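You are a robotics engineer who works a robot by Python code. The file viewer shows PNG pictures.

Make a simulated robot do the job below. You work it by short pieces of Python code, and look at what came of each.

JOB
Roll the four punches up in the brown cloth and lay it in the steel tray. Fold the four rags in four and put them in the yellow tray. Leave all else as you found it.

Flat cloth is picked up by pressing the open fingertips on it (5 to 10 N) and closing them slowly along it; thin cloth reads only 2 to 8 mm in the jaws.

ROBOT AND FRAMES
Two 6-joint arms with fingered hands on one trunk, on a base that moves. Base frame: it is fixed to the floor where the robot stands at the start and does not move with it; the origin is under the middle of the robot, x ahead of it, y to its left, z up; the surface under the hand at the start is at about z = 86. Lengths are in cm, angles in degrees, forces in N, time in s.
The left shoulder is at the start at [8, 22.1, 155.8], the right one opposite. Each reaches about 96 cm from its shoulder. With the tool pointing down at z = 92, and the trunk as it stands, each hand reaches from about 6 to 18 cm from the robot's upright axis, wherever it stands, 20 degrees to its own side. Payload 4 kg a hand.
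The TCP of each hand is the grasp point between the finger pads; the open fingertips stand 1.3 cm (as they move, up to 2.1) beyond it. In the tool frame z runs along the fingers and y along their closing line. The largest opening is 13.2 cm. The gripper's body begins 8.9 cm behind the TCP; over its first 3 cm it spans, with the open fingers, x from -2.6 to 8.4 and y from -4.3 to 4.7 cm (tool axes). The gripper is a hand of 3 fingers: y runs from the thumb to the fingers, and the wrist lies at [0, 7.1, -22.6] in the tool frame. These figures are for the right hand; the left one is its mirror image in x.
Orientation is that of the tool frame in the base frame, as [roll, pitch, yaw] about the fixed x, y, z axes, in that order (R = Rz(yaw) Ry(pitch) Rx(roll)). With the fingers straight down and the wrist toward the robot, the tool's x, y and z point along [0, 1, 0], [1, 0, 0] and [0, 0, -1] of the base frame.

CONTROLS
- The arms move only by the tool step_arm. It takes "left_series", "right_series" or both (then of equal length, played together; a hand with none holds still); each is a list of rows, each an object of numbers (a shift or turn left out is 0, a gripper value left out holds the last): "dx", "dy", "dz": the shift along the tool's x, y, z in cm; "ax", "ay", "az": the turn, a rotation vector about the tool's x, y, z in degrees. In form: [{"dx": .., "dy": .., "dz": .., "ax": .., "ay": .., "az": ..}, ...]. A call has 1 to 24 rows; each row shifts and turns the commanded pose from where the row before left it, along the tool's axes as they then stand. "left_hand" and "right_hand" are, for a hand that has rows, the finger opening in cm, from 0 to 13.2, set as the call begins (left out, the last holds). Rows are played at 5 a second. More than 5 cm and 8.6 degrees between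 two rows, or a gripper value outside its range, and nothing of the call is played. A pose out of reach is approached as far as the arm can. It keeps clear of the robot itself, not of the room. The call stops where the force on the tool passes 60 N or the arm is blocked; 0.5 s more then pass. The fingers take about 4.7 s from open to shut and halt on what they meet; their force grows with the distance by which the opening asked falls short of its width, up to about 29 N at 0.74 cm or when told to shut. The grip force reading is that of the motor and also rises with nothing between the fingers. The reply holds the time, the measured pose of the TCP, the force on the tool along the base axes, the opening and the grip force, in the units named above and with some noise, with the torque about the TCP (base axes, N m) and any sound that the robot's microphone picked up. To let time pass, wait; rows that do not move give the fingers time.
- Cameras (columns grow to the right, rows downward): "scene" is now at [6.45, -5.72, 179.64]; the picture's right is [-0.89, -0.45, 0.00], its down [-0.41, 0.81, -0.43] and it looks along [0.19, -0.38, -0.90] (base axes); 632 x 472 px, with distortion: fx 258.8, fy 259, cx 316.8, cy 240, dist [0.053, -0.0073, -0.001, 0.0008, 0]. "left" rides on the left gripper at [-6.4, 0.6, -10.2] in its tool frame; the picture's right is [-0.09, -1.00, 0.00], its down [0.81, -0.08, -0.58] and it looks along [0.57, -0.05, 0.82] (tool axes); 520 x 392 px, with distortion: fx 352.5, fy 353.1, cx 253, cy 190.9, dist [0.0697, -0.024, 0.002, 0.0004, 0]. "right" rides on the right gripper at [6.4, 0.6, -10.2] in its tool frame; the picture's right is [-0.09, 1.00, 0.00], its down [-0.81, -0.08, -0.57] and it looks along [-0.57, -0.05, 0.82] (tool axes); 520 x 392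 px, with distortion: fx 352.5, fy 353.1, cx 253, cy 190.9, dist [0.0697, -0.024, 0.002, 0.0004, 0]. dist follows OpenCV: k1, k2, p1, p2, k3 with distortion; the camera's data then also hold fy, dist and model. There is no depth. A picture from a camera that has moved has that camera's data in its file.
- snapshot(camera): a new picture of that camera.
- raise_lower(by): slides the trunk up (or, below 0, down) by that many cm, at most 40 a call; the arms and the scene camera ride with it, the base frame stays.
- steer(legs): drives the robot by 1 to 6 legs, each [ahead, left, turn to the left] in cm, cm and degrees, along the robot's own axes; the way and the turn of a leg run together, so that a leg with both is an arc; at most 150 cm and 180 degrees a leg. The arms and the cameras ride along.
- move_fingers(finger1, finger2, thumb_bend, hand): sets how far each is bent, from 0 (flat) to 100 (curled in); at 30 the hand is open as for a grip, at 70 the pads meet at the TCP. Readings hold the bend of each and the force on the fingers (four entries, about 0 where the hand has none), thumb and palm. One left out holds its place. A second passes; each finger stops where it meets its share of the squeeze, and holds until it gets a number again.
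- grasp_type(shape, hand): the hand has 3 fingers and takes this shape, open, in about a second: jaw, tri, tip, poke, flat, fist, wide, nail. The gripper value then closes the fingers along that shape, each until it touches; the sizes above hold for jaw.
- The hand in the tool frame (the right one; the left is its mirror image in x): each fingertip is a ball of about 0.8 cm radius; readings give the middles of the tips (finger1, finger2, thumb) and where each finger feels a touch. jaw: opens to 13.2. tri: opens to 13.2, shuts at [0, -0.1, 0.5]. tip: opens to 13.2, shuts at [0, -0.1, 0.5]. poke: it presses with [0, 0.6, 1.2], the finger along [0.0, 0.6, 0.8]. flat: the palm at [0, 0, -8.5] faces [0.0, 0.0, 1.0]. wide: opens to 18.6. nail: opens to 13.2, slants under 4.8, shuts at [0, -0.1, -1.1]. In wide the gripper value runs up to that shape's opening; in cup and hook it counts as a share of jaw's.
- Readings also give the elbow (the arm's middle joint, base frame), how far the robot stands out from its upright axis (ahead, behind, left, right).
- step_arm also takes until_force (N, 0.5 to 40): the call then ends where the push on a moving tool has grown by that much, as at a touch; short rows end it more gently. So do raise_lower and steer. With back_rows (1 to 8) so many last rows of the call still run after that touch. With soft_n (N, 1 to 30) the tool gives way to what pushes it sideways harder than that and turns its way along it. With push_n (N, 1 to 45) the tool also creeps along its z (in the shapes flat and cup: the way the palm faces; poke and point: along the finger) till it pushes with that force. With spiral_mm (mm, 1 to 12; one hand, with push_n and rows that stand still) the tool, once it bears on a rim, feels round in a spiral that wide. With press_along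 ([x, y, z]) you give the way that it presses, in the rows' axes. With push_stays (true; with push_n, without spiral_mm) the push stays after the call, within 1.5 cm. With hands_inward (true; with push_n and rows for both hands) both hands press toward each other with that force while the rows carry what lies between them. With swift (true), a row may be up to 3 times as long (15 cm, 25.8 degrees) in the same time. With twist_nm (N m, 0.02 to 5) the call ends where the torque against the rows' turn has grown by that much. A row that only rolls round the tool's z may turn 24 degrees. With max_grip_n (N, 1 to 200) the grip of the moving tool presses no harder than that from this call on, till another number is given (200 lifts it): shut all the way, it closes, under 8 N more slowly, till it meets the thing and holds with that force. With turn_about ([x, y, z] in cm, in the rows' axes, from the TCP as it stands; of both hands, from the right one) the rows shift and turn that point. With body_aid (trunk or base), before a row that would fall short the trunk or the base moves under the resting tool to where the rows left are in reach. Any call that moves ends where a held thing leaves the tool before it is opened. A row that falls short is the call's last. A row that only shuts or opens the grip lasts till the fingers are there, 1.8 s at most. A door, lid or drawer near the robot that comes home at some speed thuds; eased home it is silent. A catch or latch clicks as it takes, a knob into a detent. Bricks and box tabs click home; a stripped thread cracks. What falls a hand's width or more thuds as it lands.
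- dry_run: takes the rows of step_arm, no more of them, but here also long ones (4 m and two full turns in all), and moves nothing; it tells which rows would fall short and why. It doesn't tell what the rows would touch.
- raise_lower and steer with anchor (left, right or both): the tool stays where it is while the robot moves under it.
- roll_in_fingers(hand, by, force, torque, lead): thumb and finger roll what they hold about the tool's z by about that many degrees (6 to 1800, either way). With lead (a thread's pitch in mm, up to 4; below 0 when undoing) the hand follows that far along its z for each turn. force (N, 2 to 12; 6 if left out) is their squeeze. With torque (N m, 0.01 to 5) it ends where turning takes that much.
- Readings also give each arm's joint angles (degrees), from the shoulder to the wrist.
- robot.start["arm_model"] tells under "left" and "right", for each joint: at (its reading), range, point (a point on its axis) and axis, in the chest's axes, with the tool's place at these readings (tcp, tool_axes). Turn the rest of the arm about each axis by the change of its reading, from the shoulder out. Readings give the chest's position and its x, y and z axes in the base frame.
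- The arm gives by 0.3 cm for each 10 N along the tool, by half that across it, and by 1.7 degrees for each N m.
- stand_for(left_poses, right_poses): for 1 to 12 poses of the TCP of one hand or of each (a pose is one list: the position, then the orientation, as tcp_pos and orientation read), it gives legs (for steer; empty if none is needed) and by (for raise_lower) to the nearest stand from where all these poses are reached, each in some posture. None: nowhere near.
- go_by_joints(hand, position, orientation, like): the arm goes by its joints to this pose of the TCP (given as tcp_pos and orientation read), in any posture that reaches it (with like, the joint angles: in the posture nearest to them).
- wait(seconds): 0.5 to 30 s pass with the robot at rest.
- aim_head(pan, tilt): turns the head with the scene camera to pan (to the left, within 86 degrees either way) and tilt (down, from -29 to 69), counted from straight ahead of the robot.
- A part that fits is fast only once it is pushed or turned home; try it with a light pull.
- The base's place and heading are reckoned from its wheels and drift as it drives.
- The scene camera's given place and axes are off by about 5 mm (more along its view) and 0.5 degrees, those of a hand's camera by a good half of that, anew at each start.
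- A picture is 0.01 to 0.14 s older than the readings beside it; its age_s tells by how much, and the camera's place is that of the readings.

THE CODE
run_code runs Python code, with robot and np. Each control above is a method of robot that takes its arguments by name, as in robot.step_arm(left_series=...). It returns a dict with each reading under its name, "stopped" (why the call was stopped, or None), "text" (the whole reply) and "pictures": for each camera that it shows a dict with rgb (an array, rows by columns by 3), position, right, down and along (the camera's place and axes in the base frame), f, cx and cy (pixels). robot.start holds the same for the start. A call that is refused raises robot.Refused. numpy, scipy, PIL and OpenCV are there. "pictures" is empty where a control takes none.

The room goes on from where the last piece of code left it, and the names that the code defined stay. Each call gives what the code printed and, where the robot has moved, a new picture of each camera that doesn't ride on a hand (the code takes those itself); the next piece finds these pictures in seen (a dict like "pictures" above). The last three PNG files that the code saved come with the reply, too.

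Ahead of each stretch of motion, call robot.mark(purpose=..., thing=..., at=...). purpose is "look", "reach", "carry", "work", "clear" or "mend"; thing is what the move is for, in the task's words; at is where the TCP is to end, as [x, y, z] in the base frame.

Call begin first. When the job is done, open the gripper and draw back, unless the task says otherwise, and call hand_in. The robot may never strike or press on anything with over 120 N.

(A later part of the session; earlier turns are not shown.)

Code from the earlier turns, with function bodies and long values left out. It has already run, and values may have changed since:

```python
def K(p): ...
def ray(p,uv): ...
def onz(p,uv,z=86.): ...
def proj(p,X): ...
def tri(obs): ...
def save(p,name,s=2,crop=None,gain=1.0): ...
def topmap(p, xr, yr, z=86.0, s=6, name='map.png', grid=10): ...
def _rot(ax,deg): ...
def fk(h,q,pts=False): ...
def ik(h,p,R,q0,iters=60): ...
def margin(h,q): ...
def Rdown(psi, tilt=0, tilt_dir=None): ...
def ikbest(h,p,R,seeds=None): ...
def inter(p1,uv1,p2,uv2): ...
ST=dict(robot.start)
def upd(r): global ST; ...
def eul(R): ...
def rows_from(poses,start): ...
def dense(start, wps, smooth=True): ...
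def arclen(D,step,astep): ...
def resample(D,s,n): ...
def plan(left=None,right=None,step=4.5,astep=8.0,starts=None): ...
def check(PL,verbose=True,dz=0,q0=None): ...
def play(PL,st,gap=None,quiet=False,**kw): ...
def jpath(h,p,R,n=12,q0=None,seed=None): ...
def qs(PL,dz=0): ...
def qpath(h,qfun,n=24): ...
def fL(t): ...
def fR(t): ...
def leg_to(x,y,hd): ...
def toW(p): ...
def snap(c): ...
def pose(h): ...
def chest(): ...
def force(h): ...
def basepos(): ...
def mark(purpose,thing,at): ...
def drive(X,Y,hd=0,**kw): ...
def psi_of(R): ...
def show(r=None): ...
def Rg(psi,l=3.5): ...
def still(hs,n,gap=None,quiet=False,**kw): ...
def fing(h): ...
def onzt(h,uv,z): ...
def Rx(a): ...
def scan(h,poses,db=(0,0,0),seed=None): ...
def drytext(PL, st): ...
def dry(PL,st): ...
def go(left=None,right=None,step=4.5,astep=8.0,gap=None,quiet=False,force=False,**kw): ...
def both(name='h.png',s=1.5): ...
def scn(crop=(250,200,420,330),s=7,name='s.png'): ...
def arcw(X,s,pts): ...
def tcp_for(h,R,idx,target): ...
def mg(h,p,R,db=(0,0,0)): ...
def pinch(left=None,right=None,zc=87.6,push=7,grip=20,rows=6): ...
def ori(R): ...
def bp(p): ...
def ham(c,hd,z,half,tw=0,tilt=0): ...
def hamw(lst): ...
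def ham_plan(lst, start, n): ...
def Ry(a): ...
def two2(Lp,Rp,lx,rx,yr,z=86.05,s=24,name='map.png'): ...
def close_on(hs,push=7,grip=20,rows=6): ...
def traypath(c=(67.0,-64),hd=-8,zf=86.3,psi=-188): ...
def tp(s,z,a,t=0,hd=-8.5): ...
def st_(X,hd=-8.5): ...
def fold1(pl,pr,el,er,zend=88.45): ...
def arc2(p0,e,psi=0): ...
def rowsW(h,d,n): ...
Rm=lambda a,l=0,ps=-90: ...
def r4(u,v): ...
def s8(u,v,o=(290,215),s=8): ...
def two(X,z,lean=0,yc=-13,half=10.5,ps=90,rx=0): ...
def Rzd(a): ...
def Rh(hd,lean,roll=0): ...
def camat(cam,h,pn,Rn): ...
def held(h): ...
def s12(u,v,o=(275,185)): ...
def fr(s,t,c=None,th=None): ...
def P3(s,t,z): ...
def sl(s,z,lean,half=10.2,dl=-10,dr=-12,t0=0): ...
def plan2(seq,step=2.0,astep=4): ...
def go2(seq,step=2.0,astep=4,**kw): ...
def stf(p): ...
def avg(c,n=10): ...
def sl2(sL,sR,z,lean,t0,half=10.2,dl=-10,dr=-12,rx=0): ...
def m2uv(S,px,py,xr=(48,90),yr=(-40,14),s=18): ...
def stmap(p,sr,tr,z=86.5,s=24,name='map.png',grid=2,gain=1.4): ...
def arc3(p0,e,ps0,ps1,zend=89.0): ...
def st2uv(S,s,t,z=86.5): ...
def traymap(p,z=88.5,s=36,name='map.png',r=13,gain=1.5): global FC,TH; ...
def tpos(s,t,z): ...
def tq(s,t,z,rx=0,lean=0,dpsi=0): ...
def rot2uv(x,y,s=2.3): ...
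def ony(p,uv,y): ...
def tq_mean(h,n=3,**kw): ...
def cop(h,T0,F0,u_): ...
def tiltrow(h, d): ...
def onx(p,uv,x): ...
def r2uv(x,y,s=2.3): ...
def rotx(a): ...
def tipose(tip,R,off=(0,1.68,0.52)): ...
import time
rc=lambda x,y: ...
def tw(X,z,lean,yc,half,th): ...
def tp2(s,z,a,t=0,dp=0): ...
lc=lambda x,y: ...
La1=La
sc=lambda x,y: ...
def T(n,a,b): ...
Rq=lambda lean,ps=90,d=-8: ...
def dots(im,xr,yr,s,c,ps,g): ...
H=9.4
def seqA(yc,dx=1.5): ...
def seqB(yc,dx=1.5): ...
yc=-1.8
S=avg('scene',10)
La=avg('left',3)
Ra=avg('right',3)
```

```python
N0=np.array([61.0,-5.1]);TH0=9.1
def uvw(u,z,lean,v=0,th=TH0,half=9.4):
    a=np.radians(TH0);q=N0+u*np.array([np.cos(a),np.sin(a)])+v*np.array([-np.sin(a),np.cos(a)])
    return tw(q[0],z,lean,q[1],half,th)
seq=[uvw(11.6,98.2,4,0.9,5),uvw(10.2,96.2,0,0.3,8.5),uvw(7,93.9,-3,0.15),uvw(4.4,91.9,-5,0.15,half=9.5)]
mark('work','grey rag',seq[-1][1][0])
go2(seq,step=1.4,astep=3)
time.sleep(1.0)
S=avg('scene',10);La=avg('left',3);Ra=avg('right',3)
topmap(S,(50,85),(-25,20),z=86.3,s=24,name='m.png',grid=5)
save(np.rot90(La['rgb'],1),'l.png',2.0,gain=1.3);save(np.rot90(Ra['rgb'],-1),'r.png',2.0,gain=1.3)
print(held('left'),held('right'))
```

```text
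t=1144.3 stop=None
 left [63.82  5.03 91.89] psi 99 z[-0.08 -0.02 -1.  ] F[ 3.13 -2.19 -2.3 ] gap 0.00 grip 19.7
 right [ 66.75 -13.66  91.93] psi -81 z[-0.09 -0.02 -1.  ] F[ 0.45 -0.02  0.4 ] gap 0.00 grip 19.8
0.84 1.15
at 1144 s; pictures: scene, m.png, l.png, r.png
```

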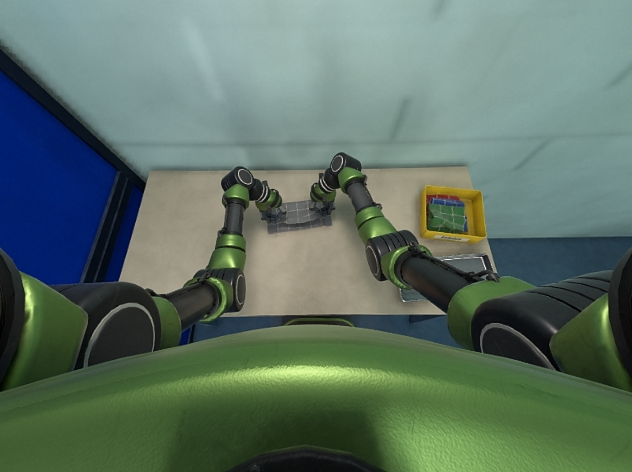

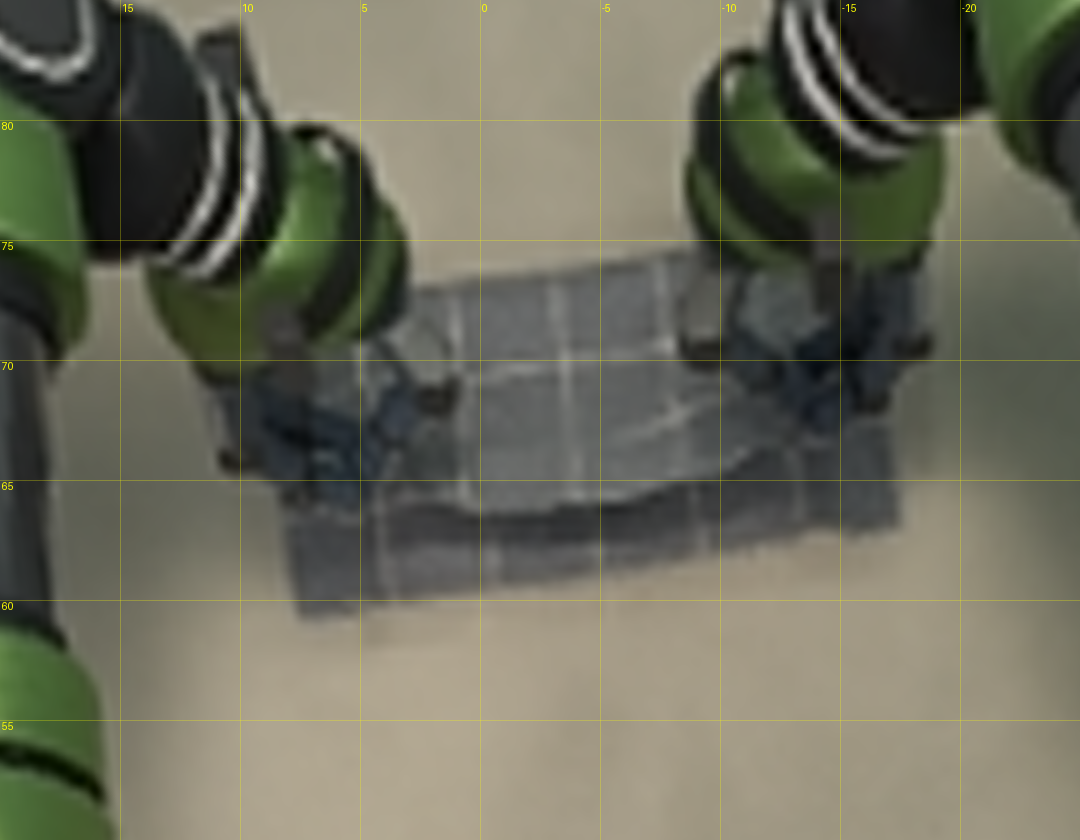

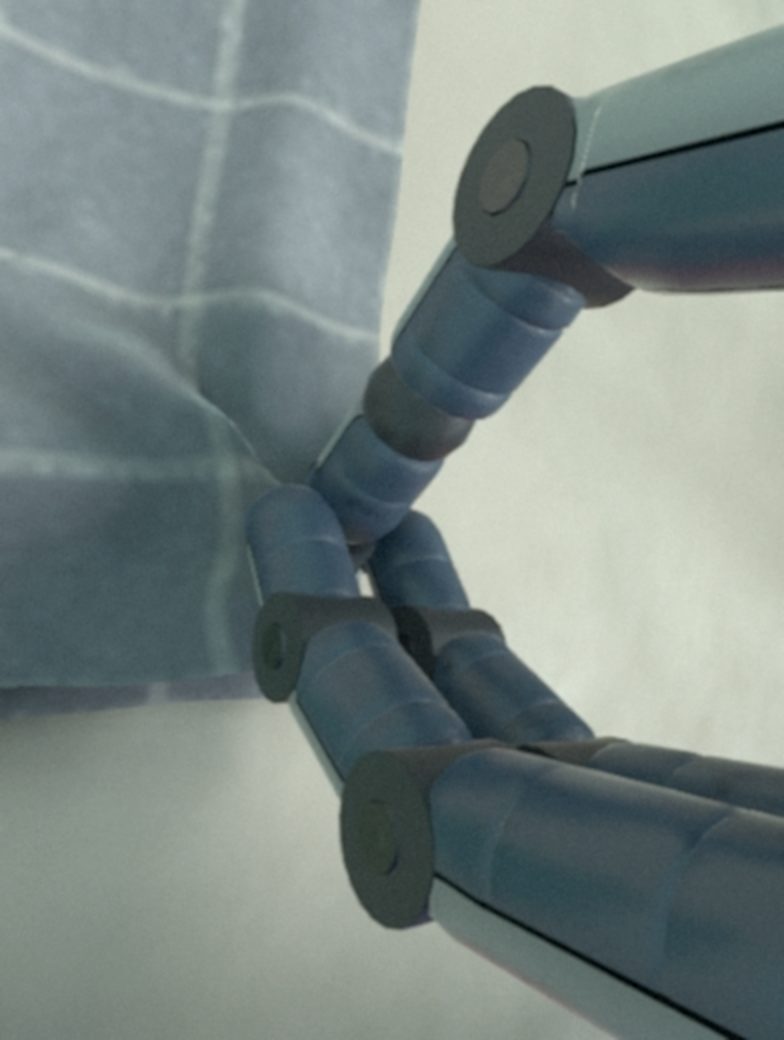

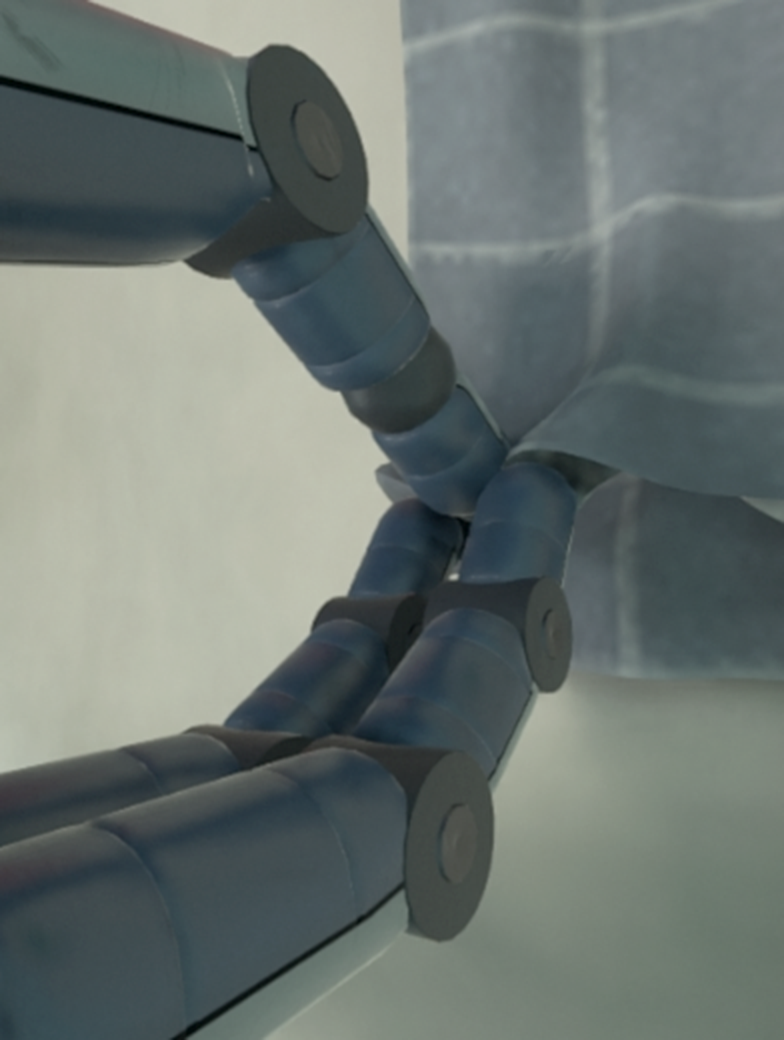

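```python
def UV(P):
    a=np.radians(TH0);d=np.array(P[:2])-N0
    return np.round([d@np.array([np.cos(a),np.sin(a)]),d@np.array([-np.sin(a),np.cos(a)]),P[2]],2)
for nm,l,r in (('hem centre',(401,153),(405,50)),('line1 centre',(216,103),(593,25))):
    X,e=tri([(La,rot2uv(*l,s=2.0)),(Ra,r2uv(*r,s=2.0))]);print(nm,X,e,UV(X))
X,e=tri([(La,rot2uv(378,338,s=2.0)),(S,proj(S,[85-510/24,20-465/24,86.3])[0])]);print('hem L',X,e,UV(X))
X,e=tri([(Ra,r2uv(409,247,s=2.0)),(S,proj(S,[85-478/24,20-688/24,86.3])[0])]);print('hem R',X,e,UV(X))
```

```text
hem centre [62.95 -3.95 89.31] [0.30955438162383386, 0.3095543816238692] [ 2.11  0.83 89.31]
line1 centre [66.43 -3.78 87.32] [0.29048373728820176, 0.2904837372881808] [ 5.57  0.44 87.32]
hem L [62.26  0.19 89.45] [0.027015658048348684, 0.0270156580483593] [ 2.08  5.02 89.45]
hem R [63.68 -8.52 89.32] [0.25071996043019074, 0.2507199604301873] [ 2.11 -3.8  89.32]
at 1144 s; pictures: none, as the robot has not moved
```

```python
seq=[uvw(2.45,90.6,-6,-0.1,half=9.55)]
mark('work','grey rag',seq[-1][1][0])
go2(seq,step=0.9,astep=3)
time.sleep(0.8)
S=avg('scene',10);La=avg('left',3);Ra=avg('right',3)
topmap(S,(50,85),(-25,20),z=86.3,s=24,name='m.png',grid=5)
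save(np.rot90(La['rgb'],1),'l.png',2.0,gain=1.3);save(np.rot90(Ra['rgb'],-1),'r.png',2.0,gain=1.3)
print(held('left'),held('right'))
```

```text
t=1145.6 stop=None
 left [61.97  4.63 90.61] psi 99 z[-0.1  -0.02 -0.99] F[ 3.12 -2.42 -2.1 ] gap 0.00 grip 20.2
 right [ 64.93 -14.3   90.59] psi -81 z[-0.1  -0.01 -0.99] F[0.5  0.07 0.4 ] gap 0.00 grip 20.1
0.84 1.15
at 1146 s; pictures: scene, m.png, l.png, r.png
```

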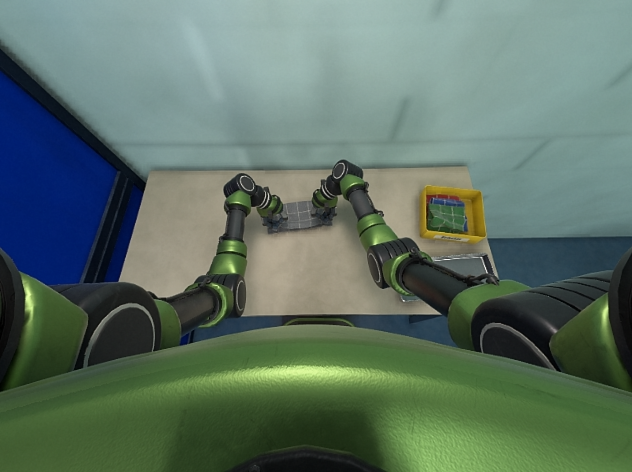

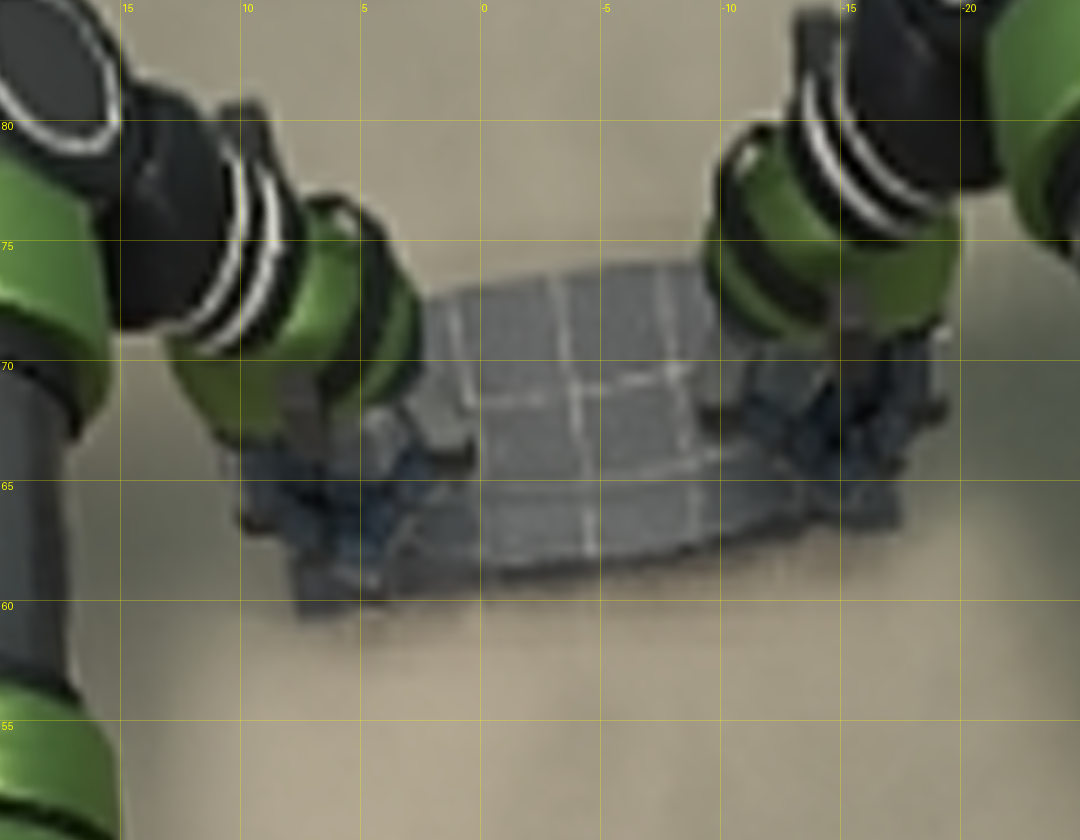

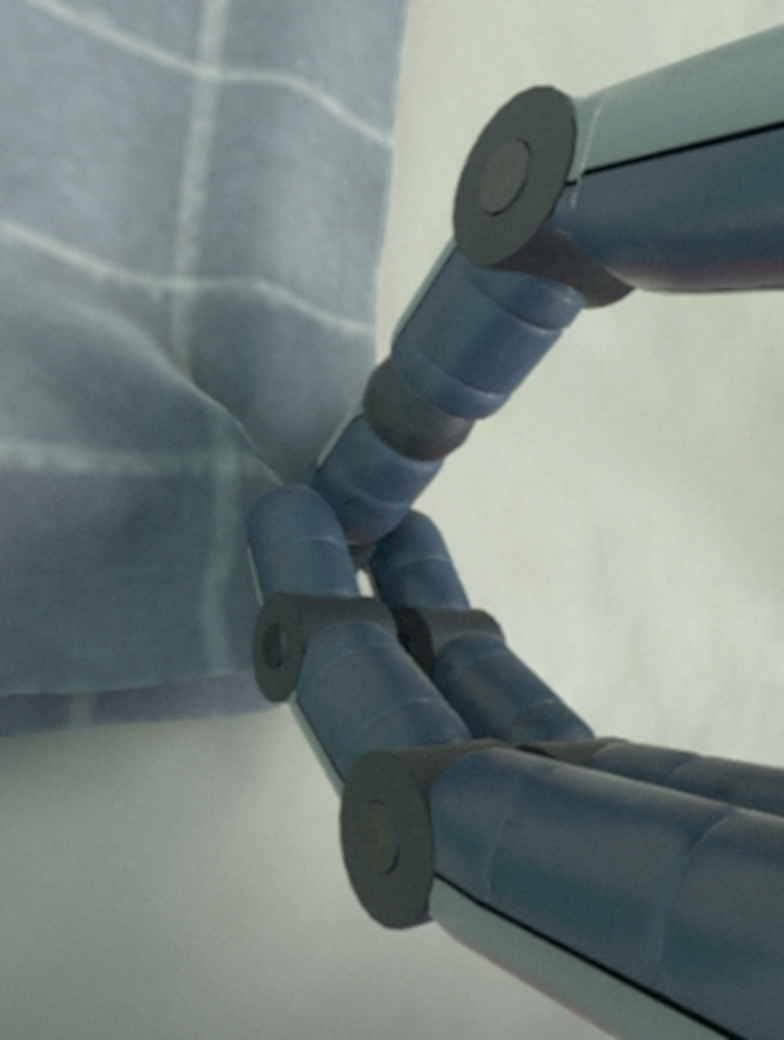

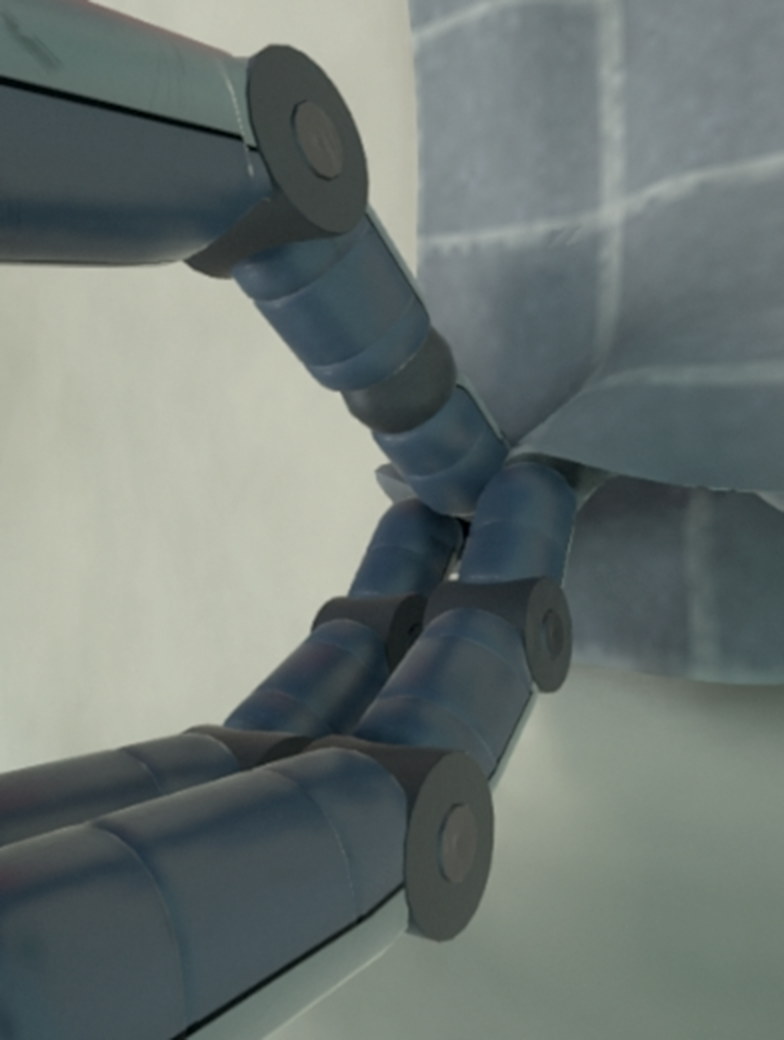

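```python
Ra=avg('right',10);S=avg('scene',16)
a=np.rot90(Ra['rgb'],-1)
def stretch(a,lo=1,hi=99):
    a=a.astype(float);l,h=np.percentile(a,lo),np.percentile(a,hi);return np.clip((a-l)/(h-l)*255,0,255).astype(np.uint8)
save(stretch(a[150:370,170:392]),'r.png',4.5)
save(stretch(S['rgb'][190:235,300:345]),'s.png',20)
```

```text
at 1146 s; pictures: r.png, s.png
```

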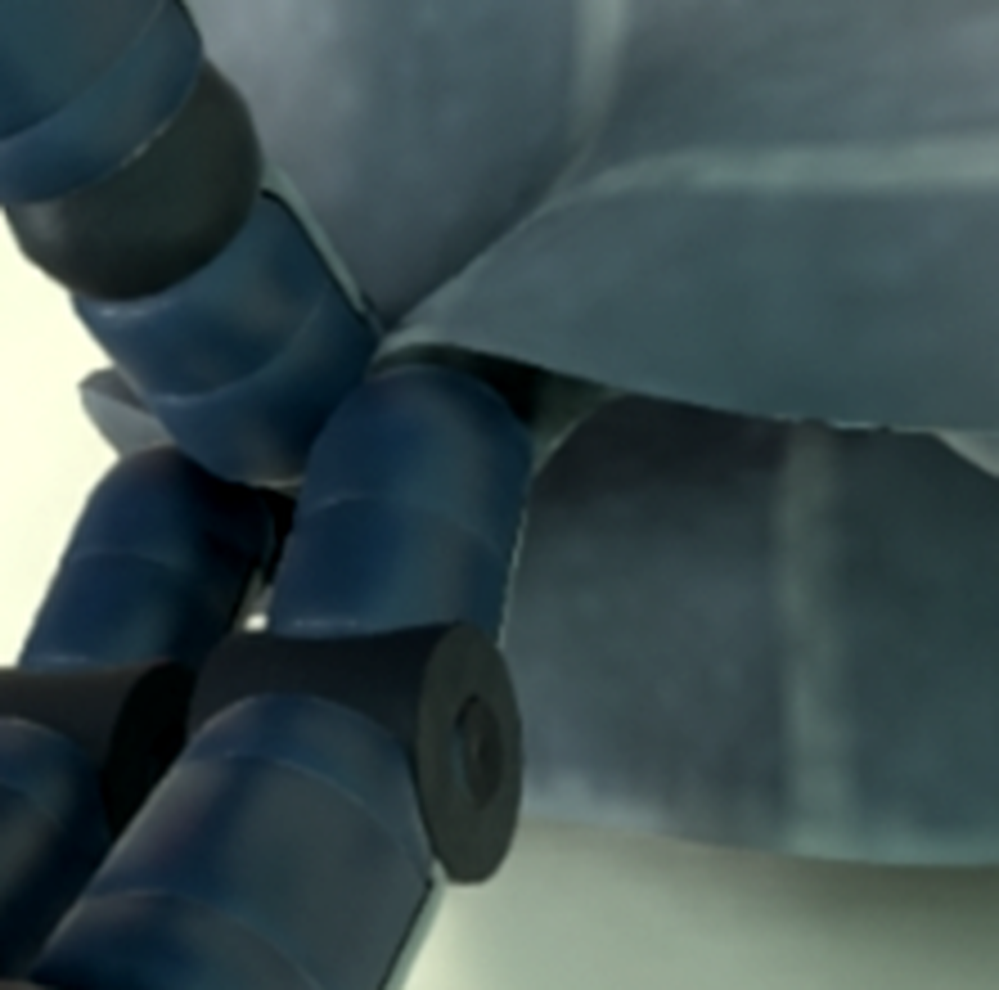

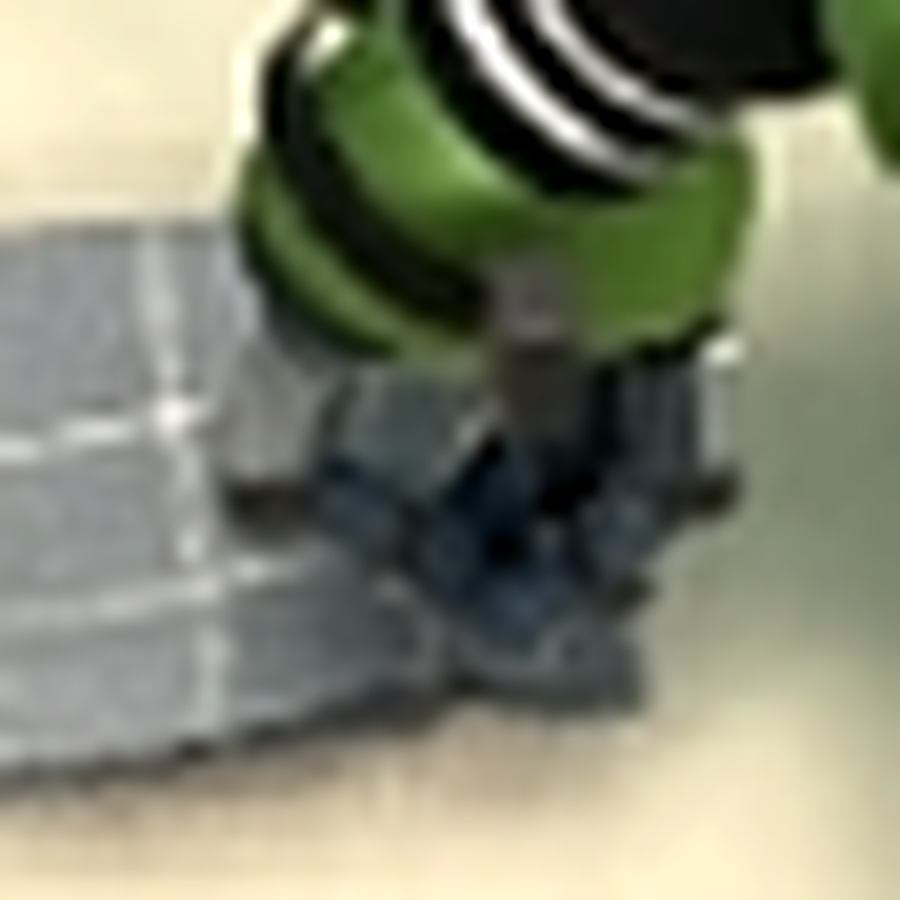

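```python
mark('clear','grey rag',pose('right')[0])
still(['left','right'],4,gap={'left':3.4,'right':3.4})
time.sleep(0.8)
S=avg('scene',10);La=avg('left',3);Ra=avg('right',3)
topmap(S,(50,85),(-25,20),z=86.3,s=24,name='m.png',grid=5)
save(np.rot90(La['rgb'],1),'l.png',2.0,gain=1.3);save(np.rot90(Ra['rgb'],-1),'r.png',2.0,gain=1.3)
```

```text
t=1147.1 stop=None
 left [62.    4.64 90.6 ] psi 99 z[-0.1  -0.02 -0.99] F[ 3.01 -1.78 -2.1 ] gap 3.54 grip 0.0
 right [ 64.93 -14.3   90.57] psi -81 z[-0.1  -0.01 -0.99] F[ 0.53 -0.07  0.2 ] gap 3.57 grip 0.0
at 1147 s; pictures: scene, m.png, l.png, r.png
```

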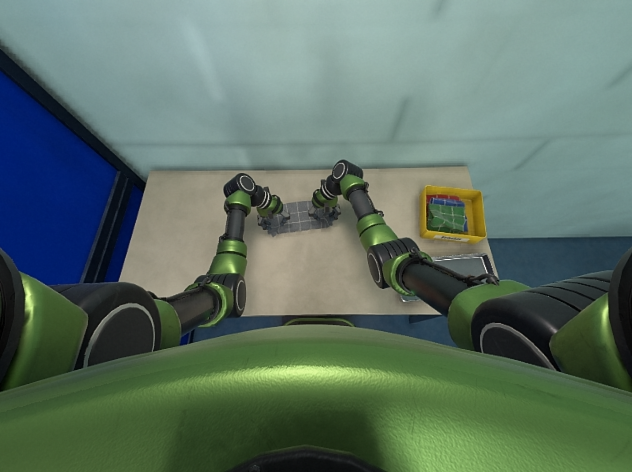

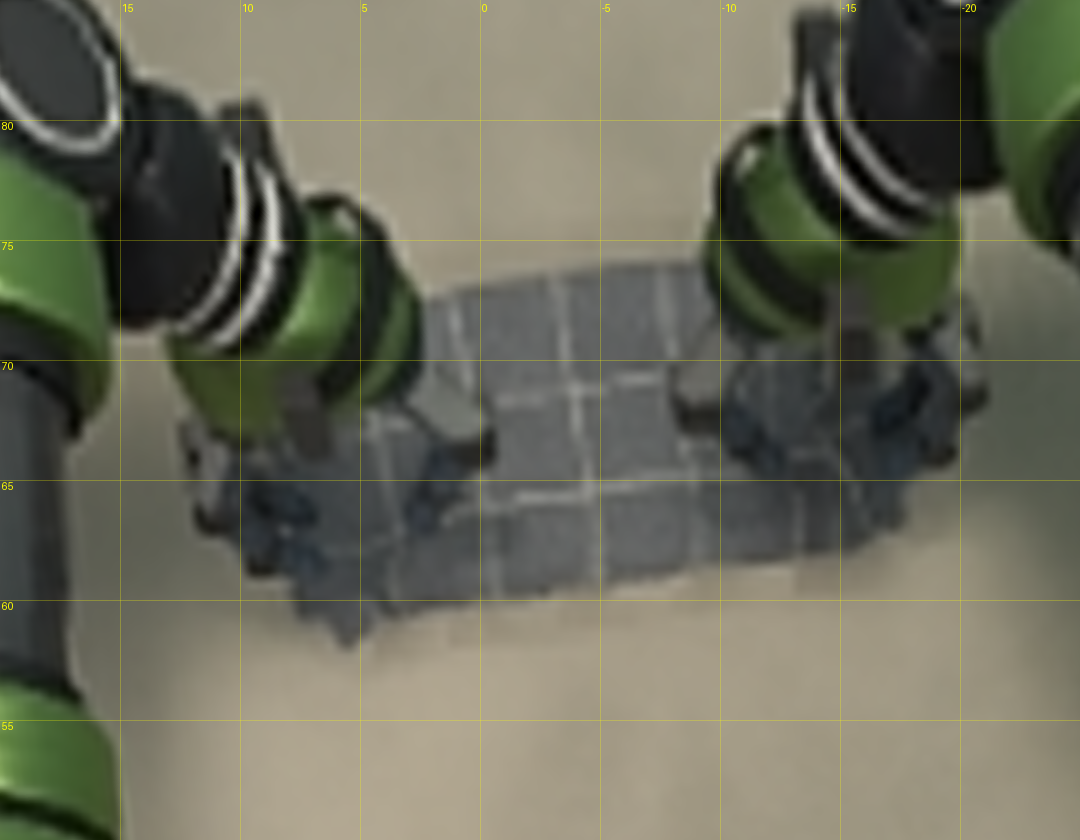

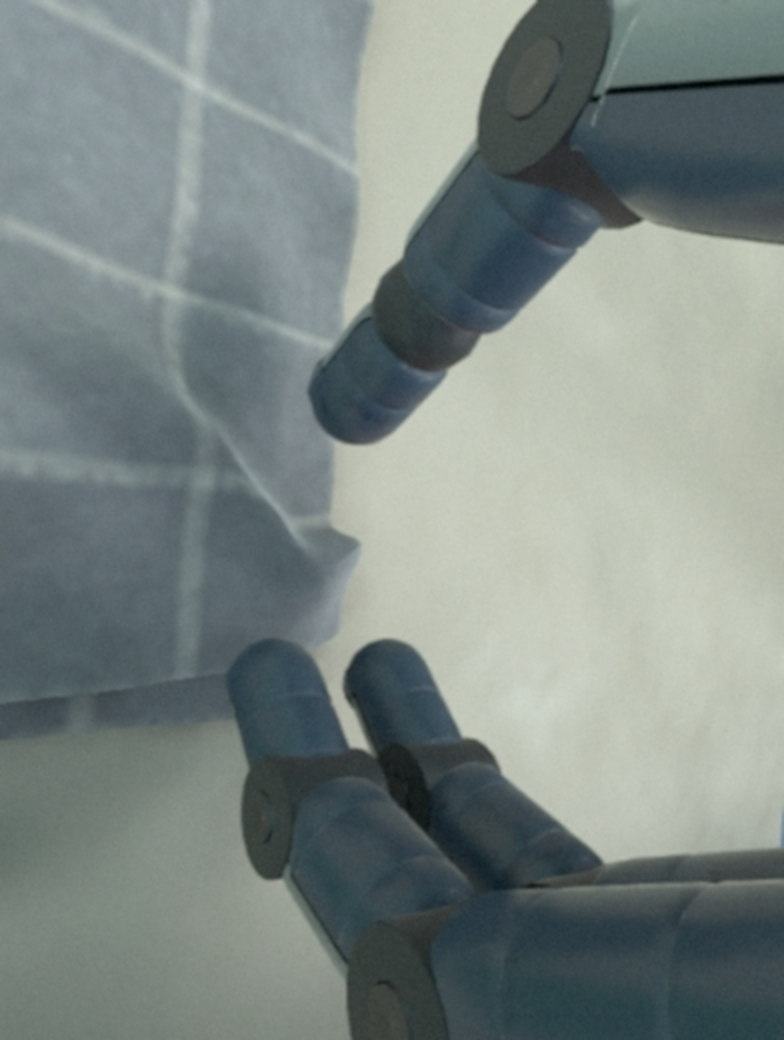

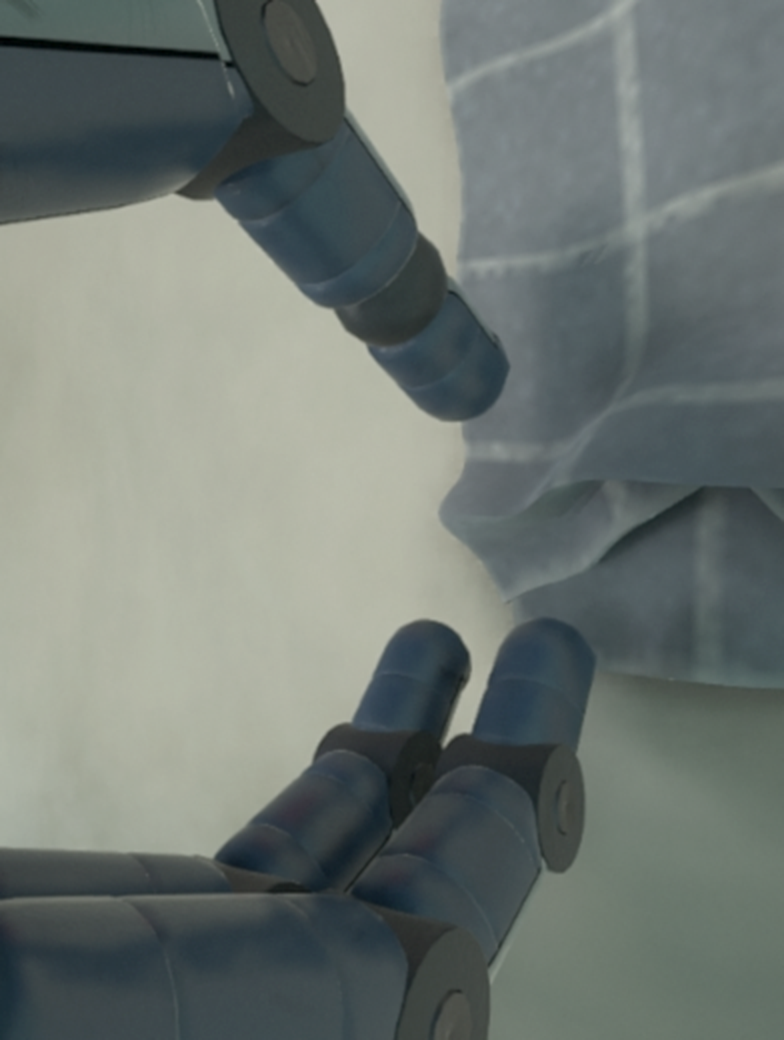

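```python
Rv=Rx(-62)@Ry(42)@Rdown(90)
al=Rv@np.array([0.57,-0.05,0.82]);off=Rv@np.array([-6.4,0.6,-10.2]);print(al,off,Rv)
Ra0=Ra;S0g=S
def pUV(u,v,z):
    a=np.radians(TH0);q=N0+u*np.array([np.cos(a),np.sin(a)])+v*np.array([-np.sin(a),np.cos(a)]);return np.array([q[0],q[1],z])
for tgt in ([63,14,103],[62,16,100],[60,18,102]):
    PL,st=plan(left=[([62,6,95],pose('left')[1]),(tgt,Rv)],right=[(pUV(3.2,-9.7,92.6),Rdown(-81,3,189)),(pUV(5.8,-10,92.8),Rdown(-81))])
    print(tgt,drytext(PL,st));check(PL)
    cam=np.array(tgt)+off;d=pUV(6,-10,88)-cam;print(cam,np.degrees(np.arccos(d@al/np.linalg.norm(d))))
try: print(La1['position'],La1['along'])
except Exception as e: print(e)
```

```text
[ 0.13 -0.9  -0.42] [-2.07 10.76  5.04] [[-0.74  0.    0.67]
 [-0.59  0.47 -0.66]
 [-0.31 -0.88 -0.35]]
[63, 14, 103] every row is in reach
left rows 11 min margin 17 err 0.00 maxjump 7 end q [ 36.   3.   0.  69. 106. -98.  55.]
right rows 11 min margin 31 err 0.01 maxjump 1 end q [-14.  26.   0.  56.  41. -81.  89.]
[ 60.93  24.76 108.04] 3.53842750023057
[62, 16, 100] every row is in reach
left rows 11 min margin 12 err 0.00 maxjump 7 end q [  39.    6.    0.   59.  103. -103.   49.]
right rows 11 min margin 31 err 0.01 maxjump 1 end q [-14.  26.   0.  56.  41. -81.  89.]
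[ 59.93  26.76 105.04] 4.562790351980183
[60, 18, 102] every row is in reach
left rows 11 min margin 9 err 0.00 maxjump 7 end q [  43.    4.    0.   66.  103. -106.   54.]
right rows 11 min margin 31 err 0.01 maxjump 1 end q [-14.  26.   0.  56.  41. -81.  89.]
[ 57.93  28.76 107.04] 5.705355215372525
[ 69.22  42.92 113.92] [ 0.01 -0.06 -1.  ]
at 1147 s; pictures: scene
```

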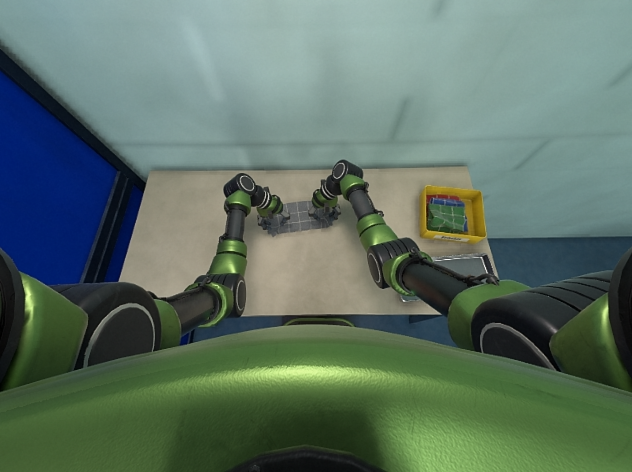

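```python
mark('reach','grey rag',pUV(5.8,-10,92.8))
go(left=[([62,5.5,95],pose('left')[1]),([63,14,103],Rv)],right=[(pUV(3.0,-9.7,92.4),Rdown(-81,4,189)),(pUV(5.8,-10,92.8),Rdown(-81))],gap={'left':11})
time.sleep(0.8)
S=avg('scene',10);La=avg('left',6);Ra=avg('right',6)
topmap(S,(50,85),(-25,20),z=86.3,s=24,name='m.png',grid=5)
save(np.rot90(La['rgb'],1),'l.png',2.3,gain=1.3);save(np.rot90(Ra['rgb'],-1),'r.png',2.0,gain=1.3)
```

```text
t=1150.0 stop=None
 left [ 62.89  13.99 103.02] psi 90 z[ 0.67 -0.65 -0.35] F[-1.66  1.95  0.3 ] gap 11.08 grip 0.0
 right [ 68.31 -14.02  92.76] psi -81 z[-0.  0. -1.] F[-0.22  0.01  0.3 ] gap 3.57 grip 0.1
at 1150 s; pictures: scene, m.png, l.png, r.png
```

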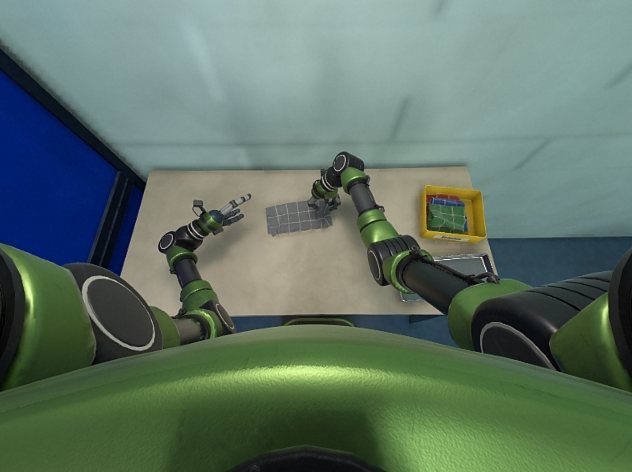

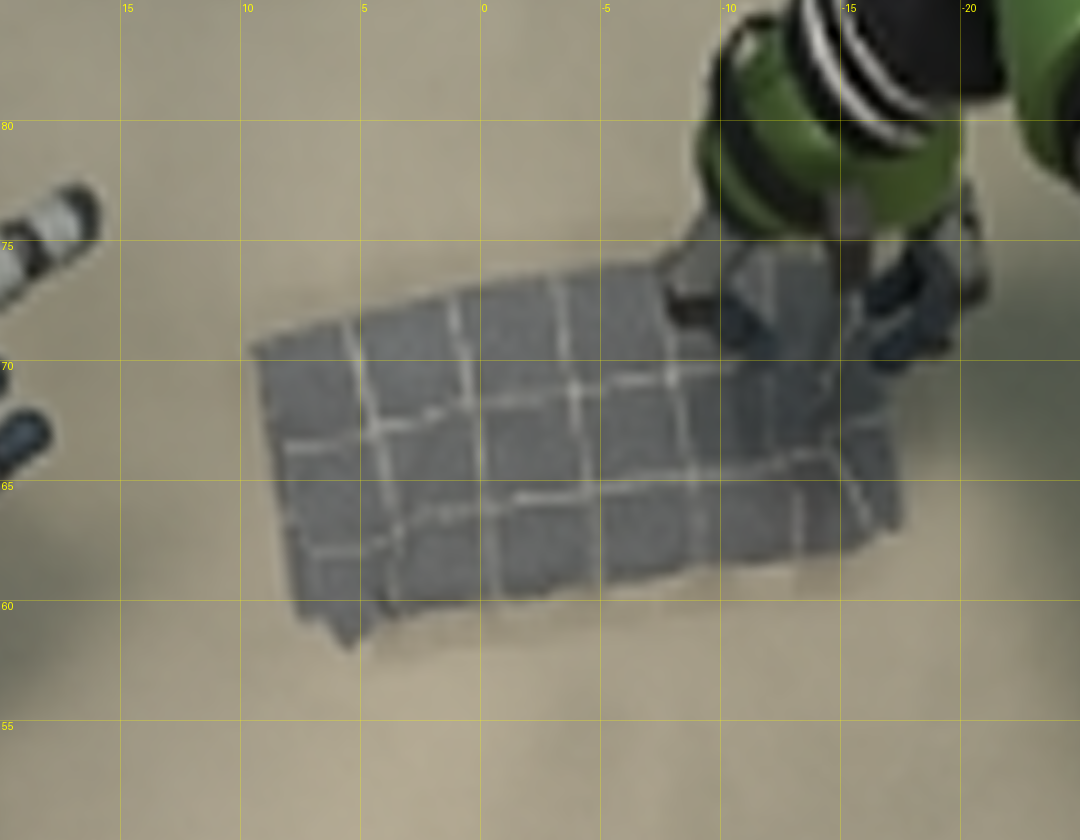

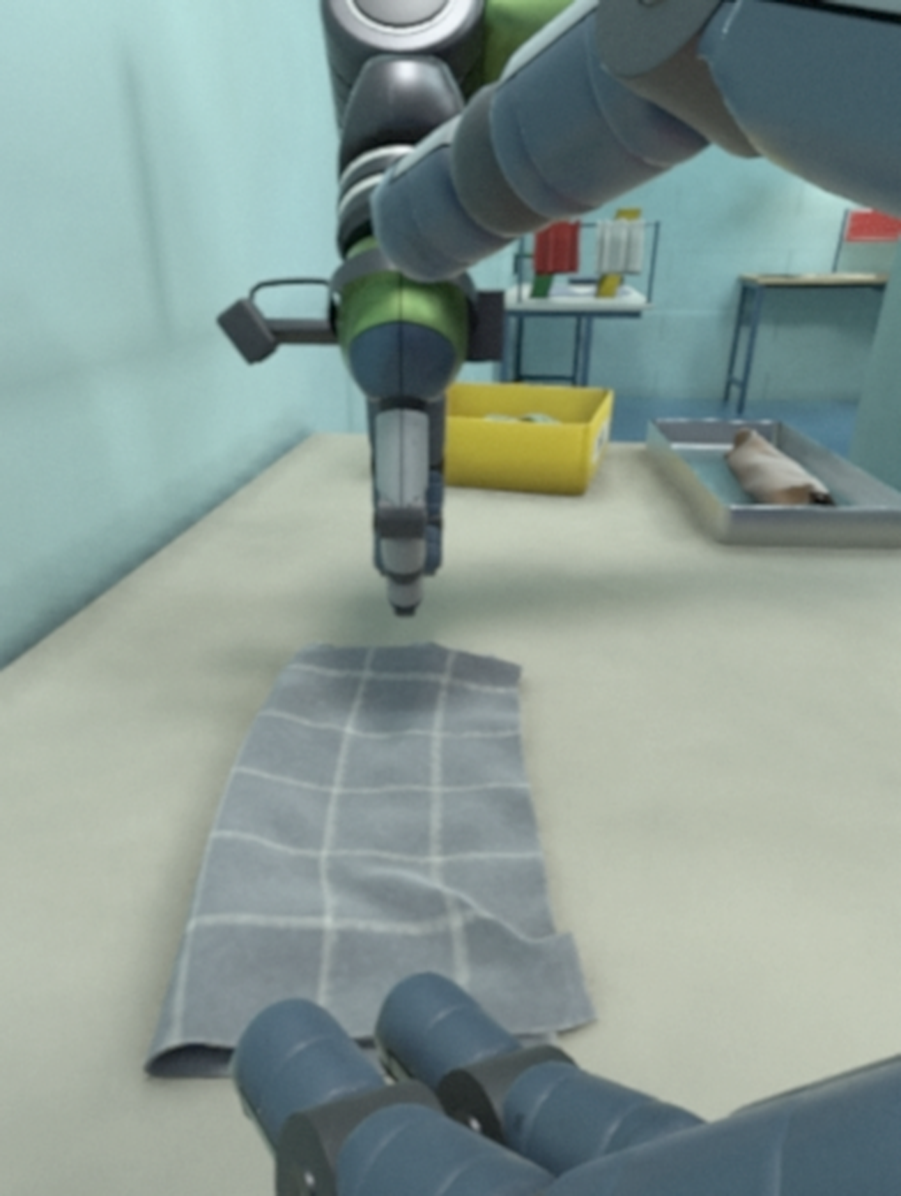

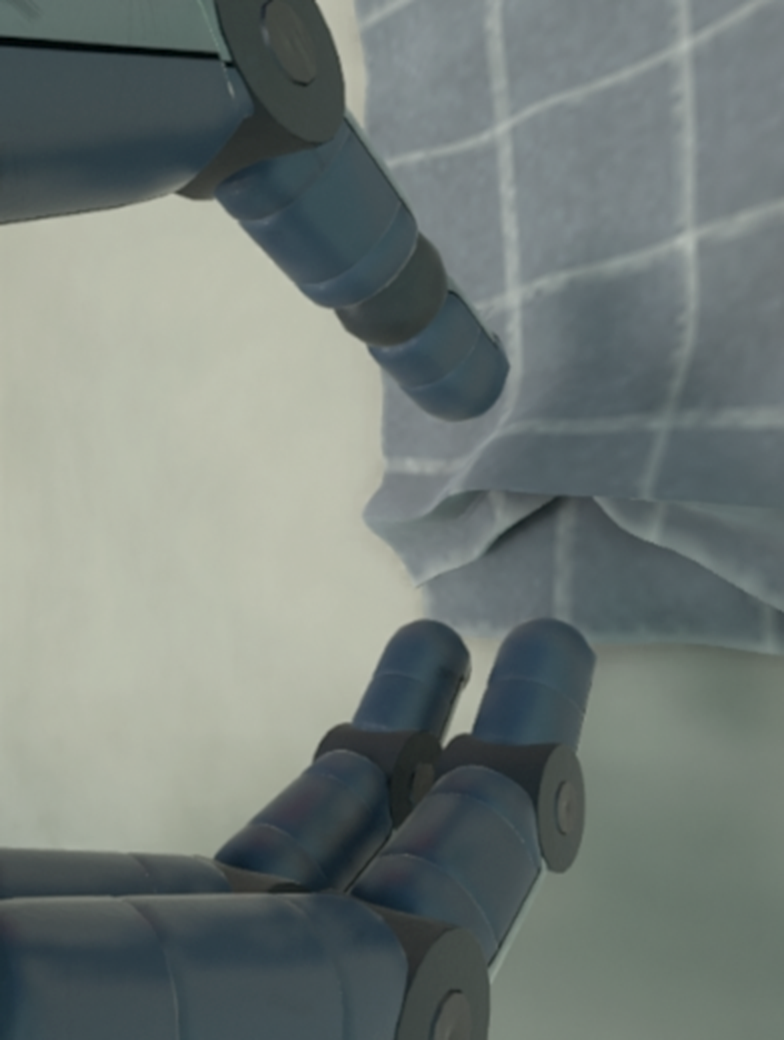

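```python
for nm,l,r in (('ridge@line2',(371,648),(648,497)),('ridge@line1',(452,651),(447,495)),('l1 x side1',(446,680),(503,428)),('l2 x side1',(364,675),(665,421)),('l1 x s2',(437,734),(513,297)),('l2 x s2',(350,731),(690,236)),('hem ridge',(521,667),(365,517)),('hem side1',(519,690),(385,463))):
    X,e=tri([(La,rot2uv(*l,s=2.3)),(Ra,r2uv(*r,s=2.0))]);print(nm,np.round(e,2),UV(X))
for nm,a_,b_ in (('corner',(505,602),(418,585)),('tuck in',(700,490),(562,496)),('tuck out',(750,488),(595,496)),('edge l1',(602,560),(487,552)),('low l1 edge',(708,680),(563,628))):
    X,e=tri([(Ra0,r2uv(*a_,s=2.0)),(Ra,r2uv(*b_,s=2.0))]);print(nm,np.round(e,2),UV(X))
for r in [(562,496),(595,496),(418,585),(487,552),(655,542),(784,612),(784,653),(640,642),(440,622)]:
    print(r,UV(onz(Ra,r2uv(*r,s=2.0),86.5)))
a=np.rot90(Ra['rgb'],-1);save(stretch(a[180:350,170:392]),'r.png',5)
```

```text
ridge@line2 [0.21 0.21] [  7.56 -10.1   87.51]
ridge@line1 [0.01 0.01] [ 2.94 -9.51 87.72]
l1 x side1 [0.4 0.4] [ 3.65 -7.95 86.6 ]
l2 x side1 [0.22 0.22] [ 7.86 -8.44 86.76]
l1 x s2 [0.23 0.23] [ 4.02 -4.34 85.71]
l2 x s2 [0.35 0.35] [ 8.41 -4.28 85.95]
hem ridge [0.1 0.1] [-0.8  -9.8  86.52]
hem side1 [0.2 0.2] [-0.47 -8.23 85.91]
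corner [0.03 0.03] [  0.82 -11.87  86.28]
tuck in [0.01 0.01] [ 4.99 -9.74 85.35]
tuck out [0. 0.] [ 5.98 -9.83 85.67]
edge l1 [0.02 0.02] [  3.71 -11.    87.3 ]
low l1 edge [0.11 0.11] [  5.79 -12.84  88.17]
(562, 496) [ 5.46 -9.79 86.5 ]
(595, 496) [ 6.27 -9.87 86.5 ]
(418, 585) [  1.01 -11.83  86.5 ]
(487, 552) [  3.26 -11.04  86.5 ]
(655, 542) [  7.54 -11.05  86.5 ]
(784, 612) [  9.92 -12.63  86.5 ]
(784, 653) [  9.83 -13.46  86.5 ]
(640, 642) [  6.98 -13.3   86.5 ]
(440, 622) [  1.63 -12.86  86.5 ]
at 1150 s; pictures: r.png
```

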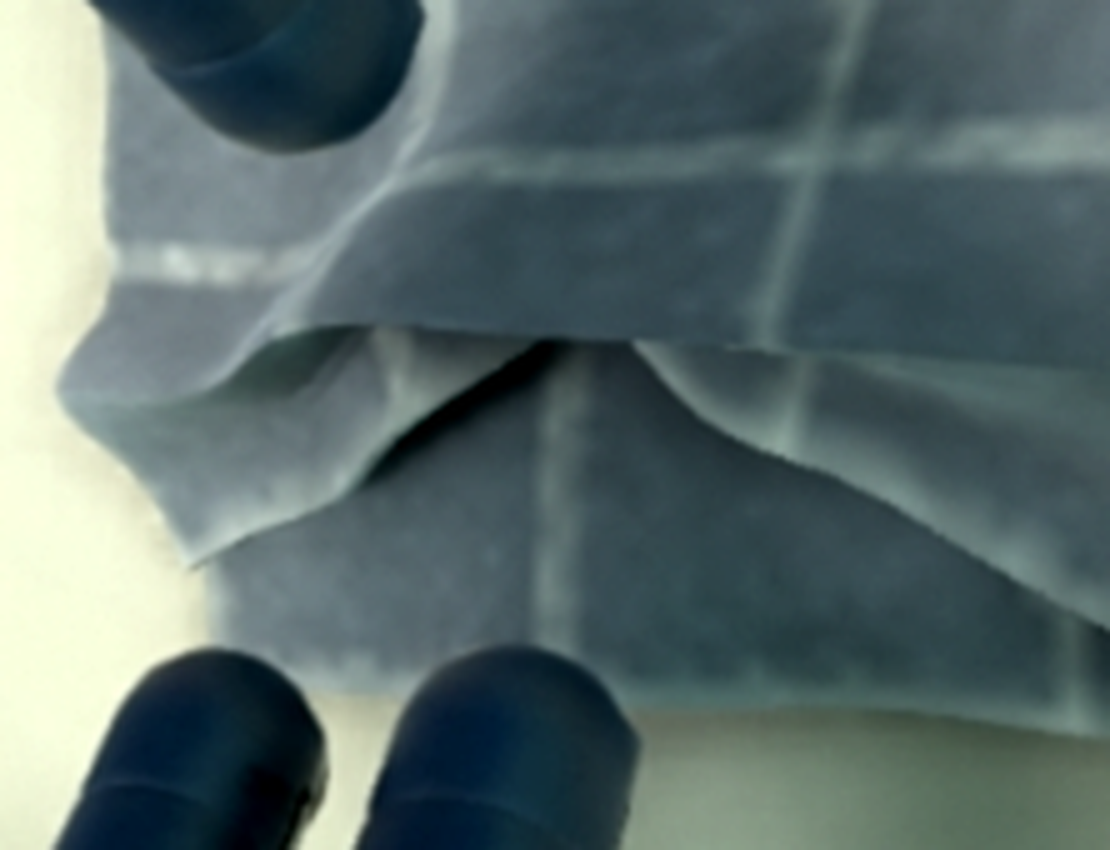

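```python
Rr0=Rdown(-81)
mark('mend','grey rag',pUV(5.7,-9.75,88.3))
go(right=[(pUV(5.7,-9.75,88.35),Rr0)],step=1.3,gap={'right':2.6})
still(['right'],5,gap={'right':0},max_grip_n=6)
print(held('right'),ST['right_finger forces'],force('right'))
La=avg('left',4);Ra=avg('right',4)
save(np.rot90(La['rgb'],1),'l.png',5,crop=(100,200,260,340),gain=1.3);save(np.rot90(Ra['rgb'],-1),'r.png',2.0,gain=1.3)
```

```text
t=1151.4 stop=None
 left [ 62.9   14.   102.97] psi 90 z[ 0.67 -0.65 -0.35] F[-2.01  2.14  0.6 ] gap 11.08 grip 0.0
 right [ 68.13 -13.81  88.41] psi -81 z[-0. -0. -1.] F[ 0.21 -0.23  0.4 ] gap 2.58 grip 0.0
t=1154.1 stop=None
 left [ 62.92  14.   102.97] psi 90 z[ 0.67 -0.65 -0.35] F[-2.11  1.97  0.4 ] gap 11.08 grip 0.0
 right [ 68.13 -13.84  88.42] psi -81 z[-0.  0. -1.] F[ 0.3  -0.28  0.5 ] gap 0.00 grip 6.2
1.23 [0.0, 0.1, 0.0, 0.0, 0.0, 0.0] [ 0.3  -0.28  0.5 ]
at 1154 s; pictures: scene, l.png, r.png
```

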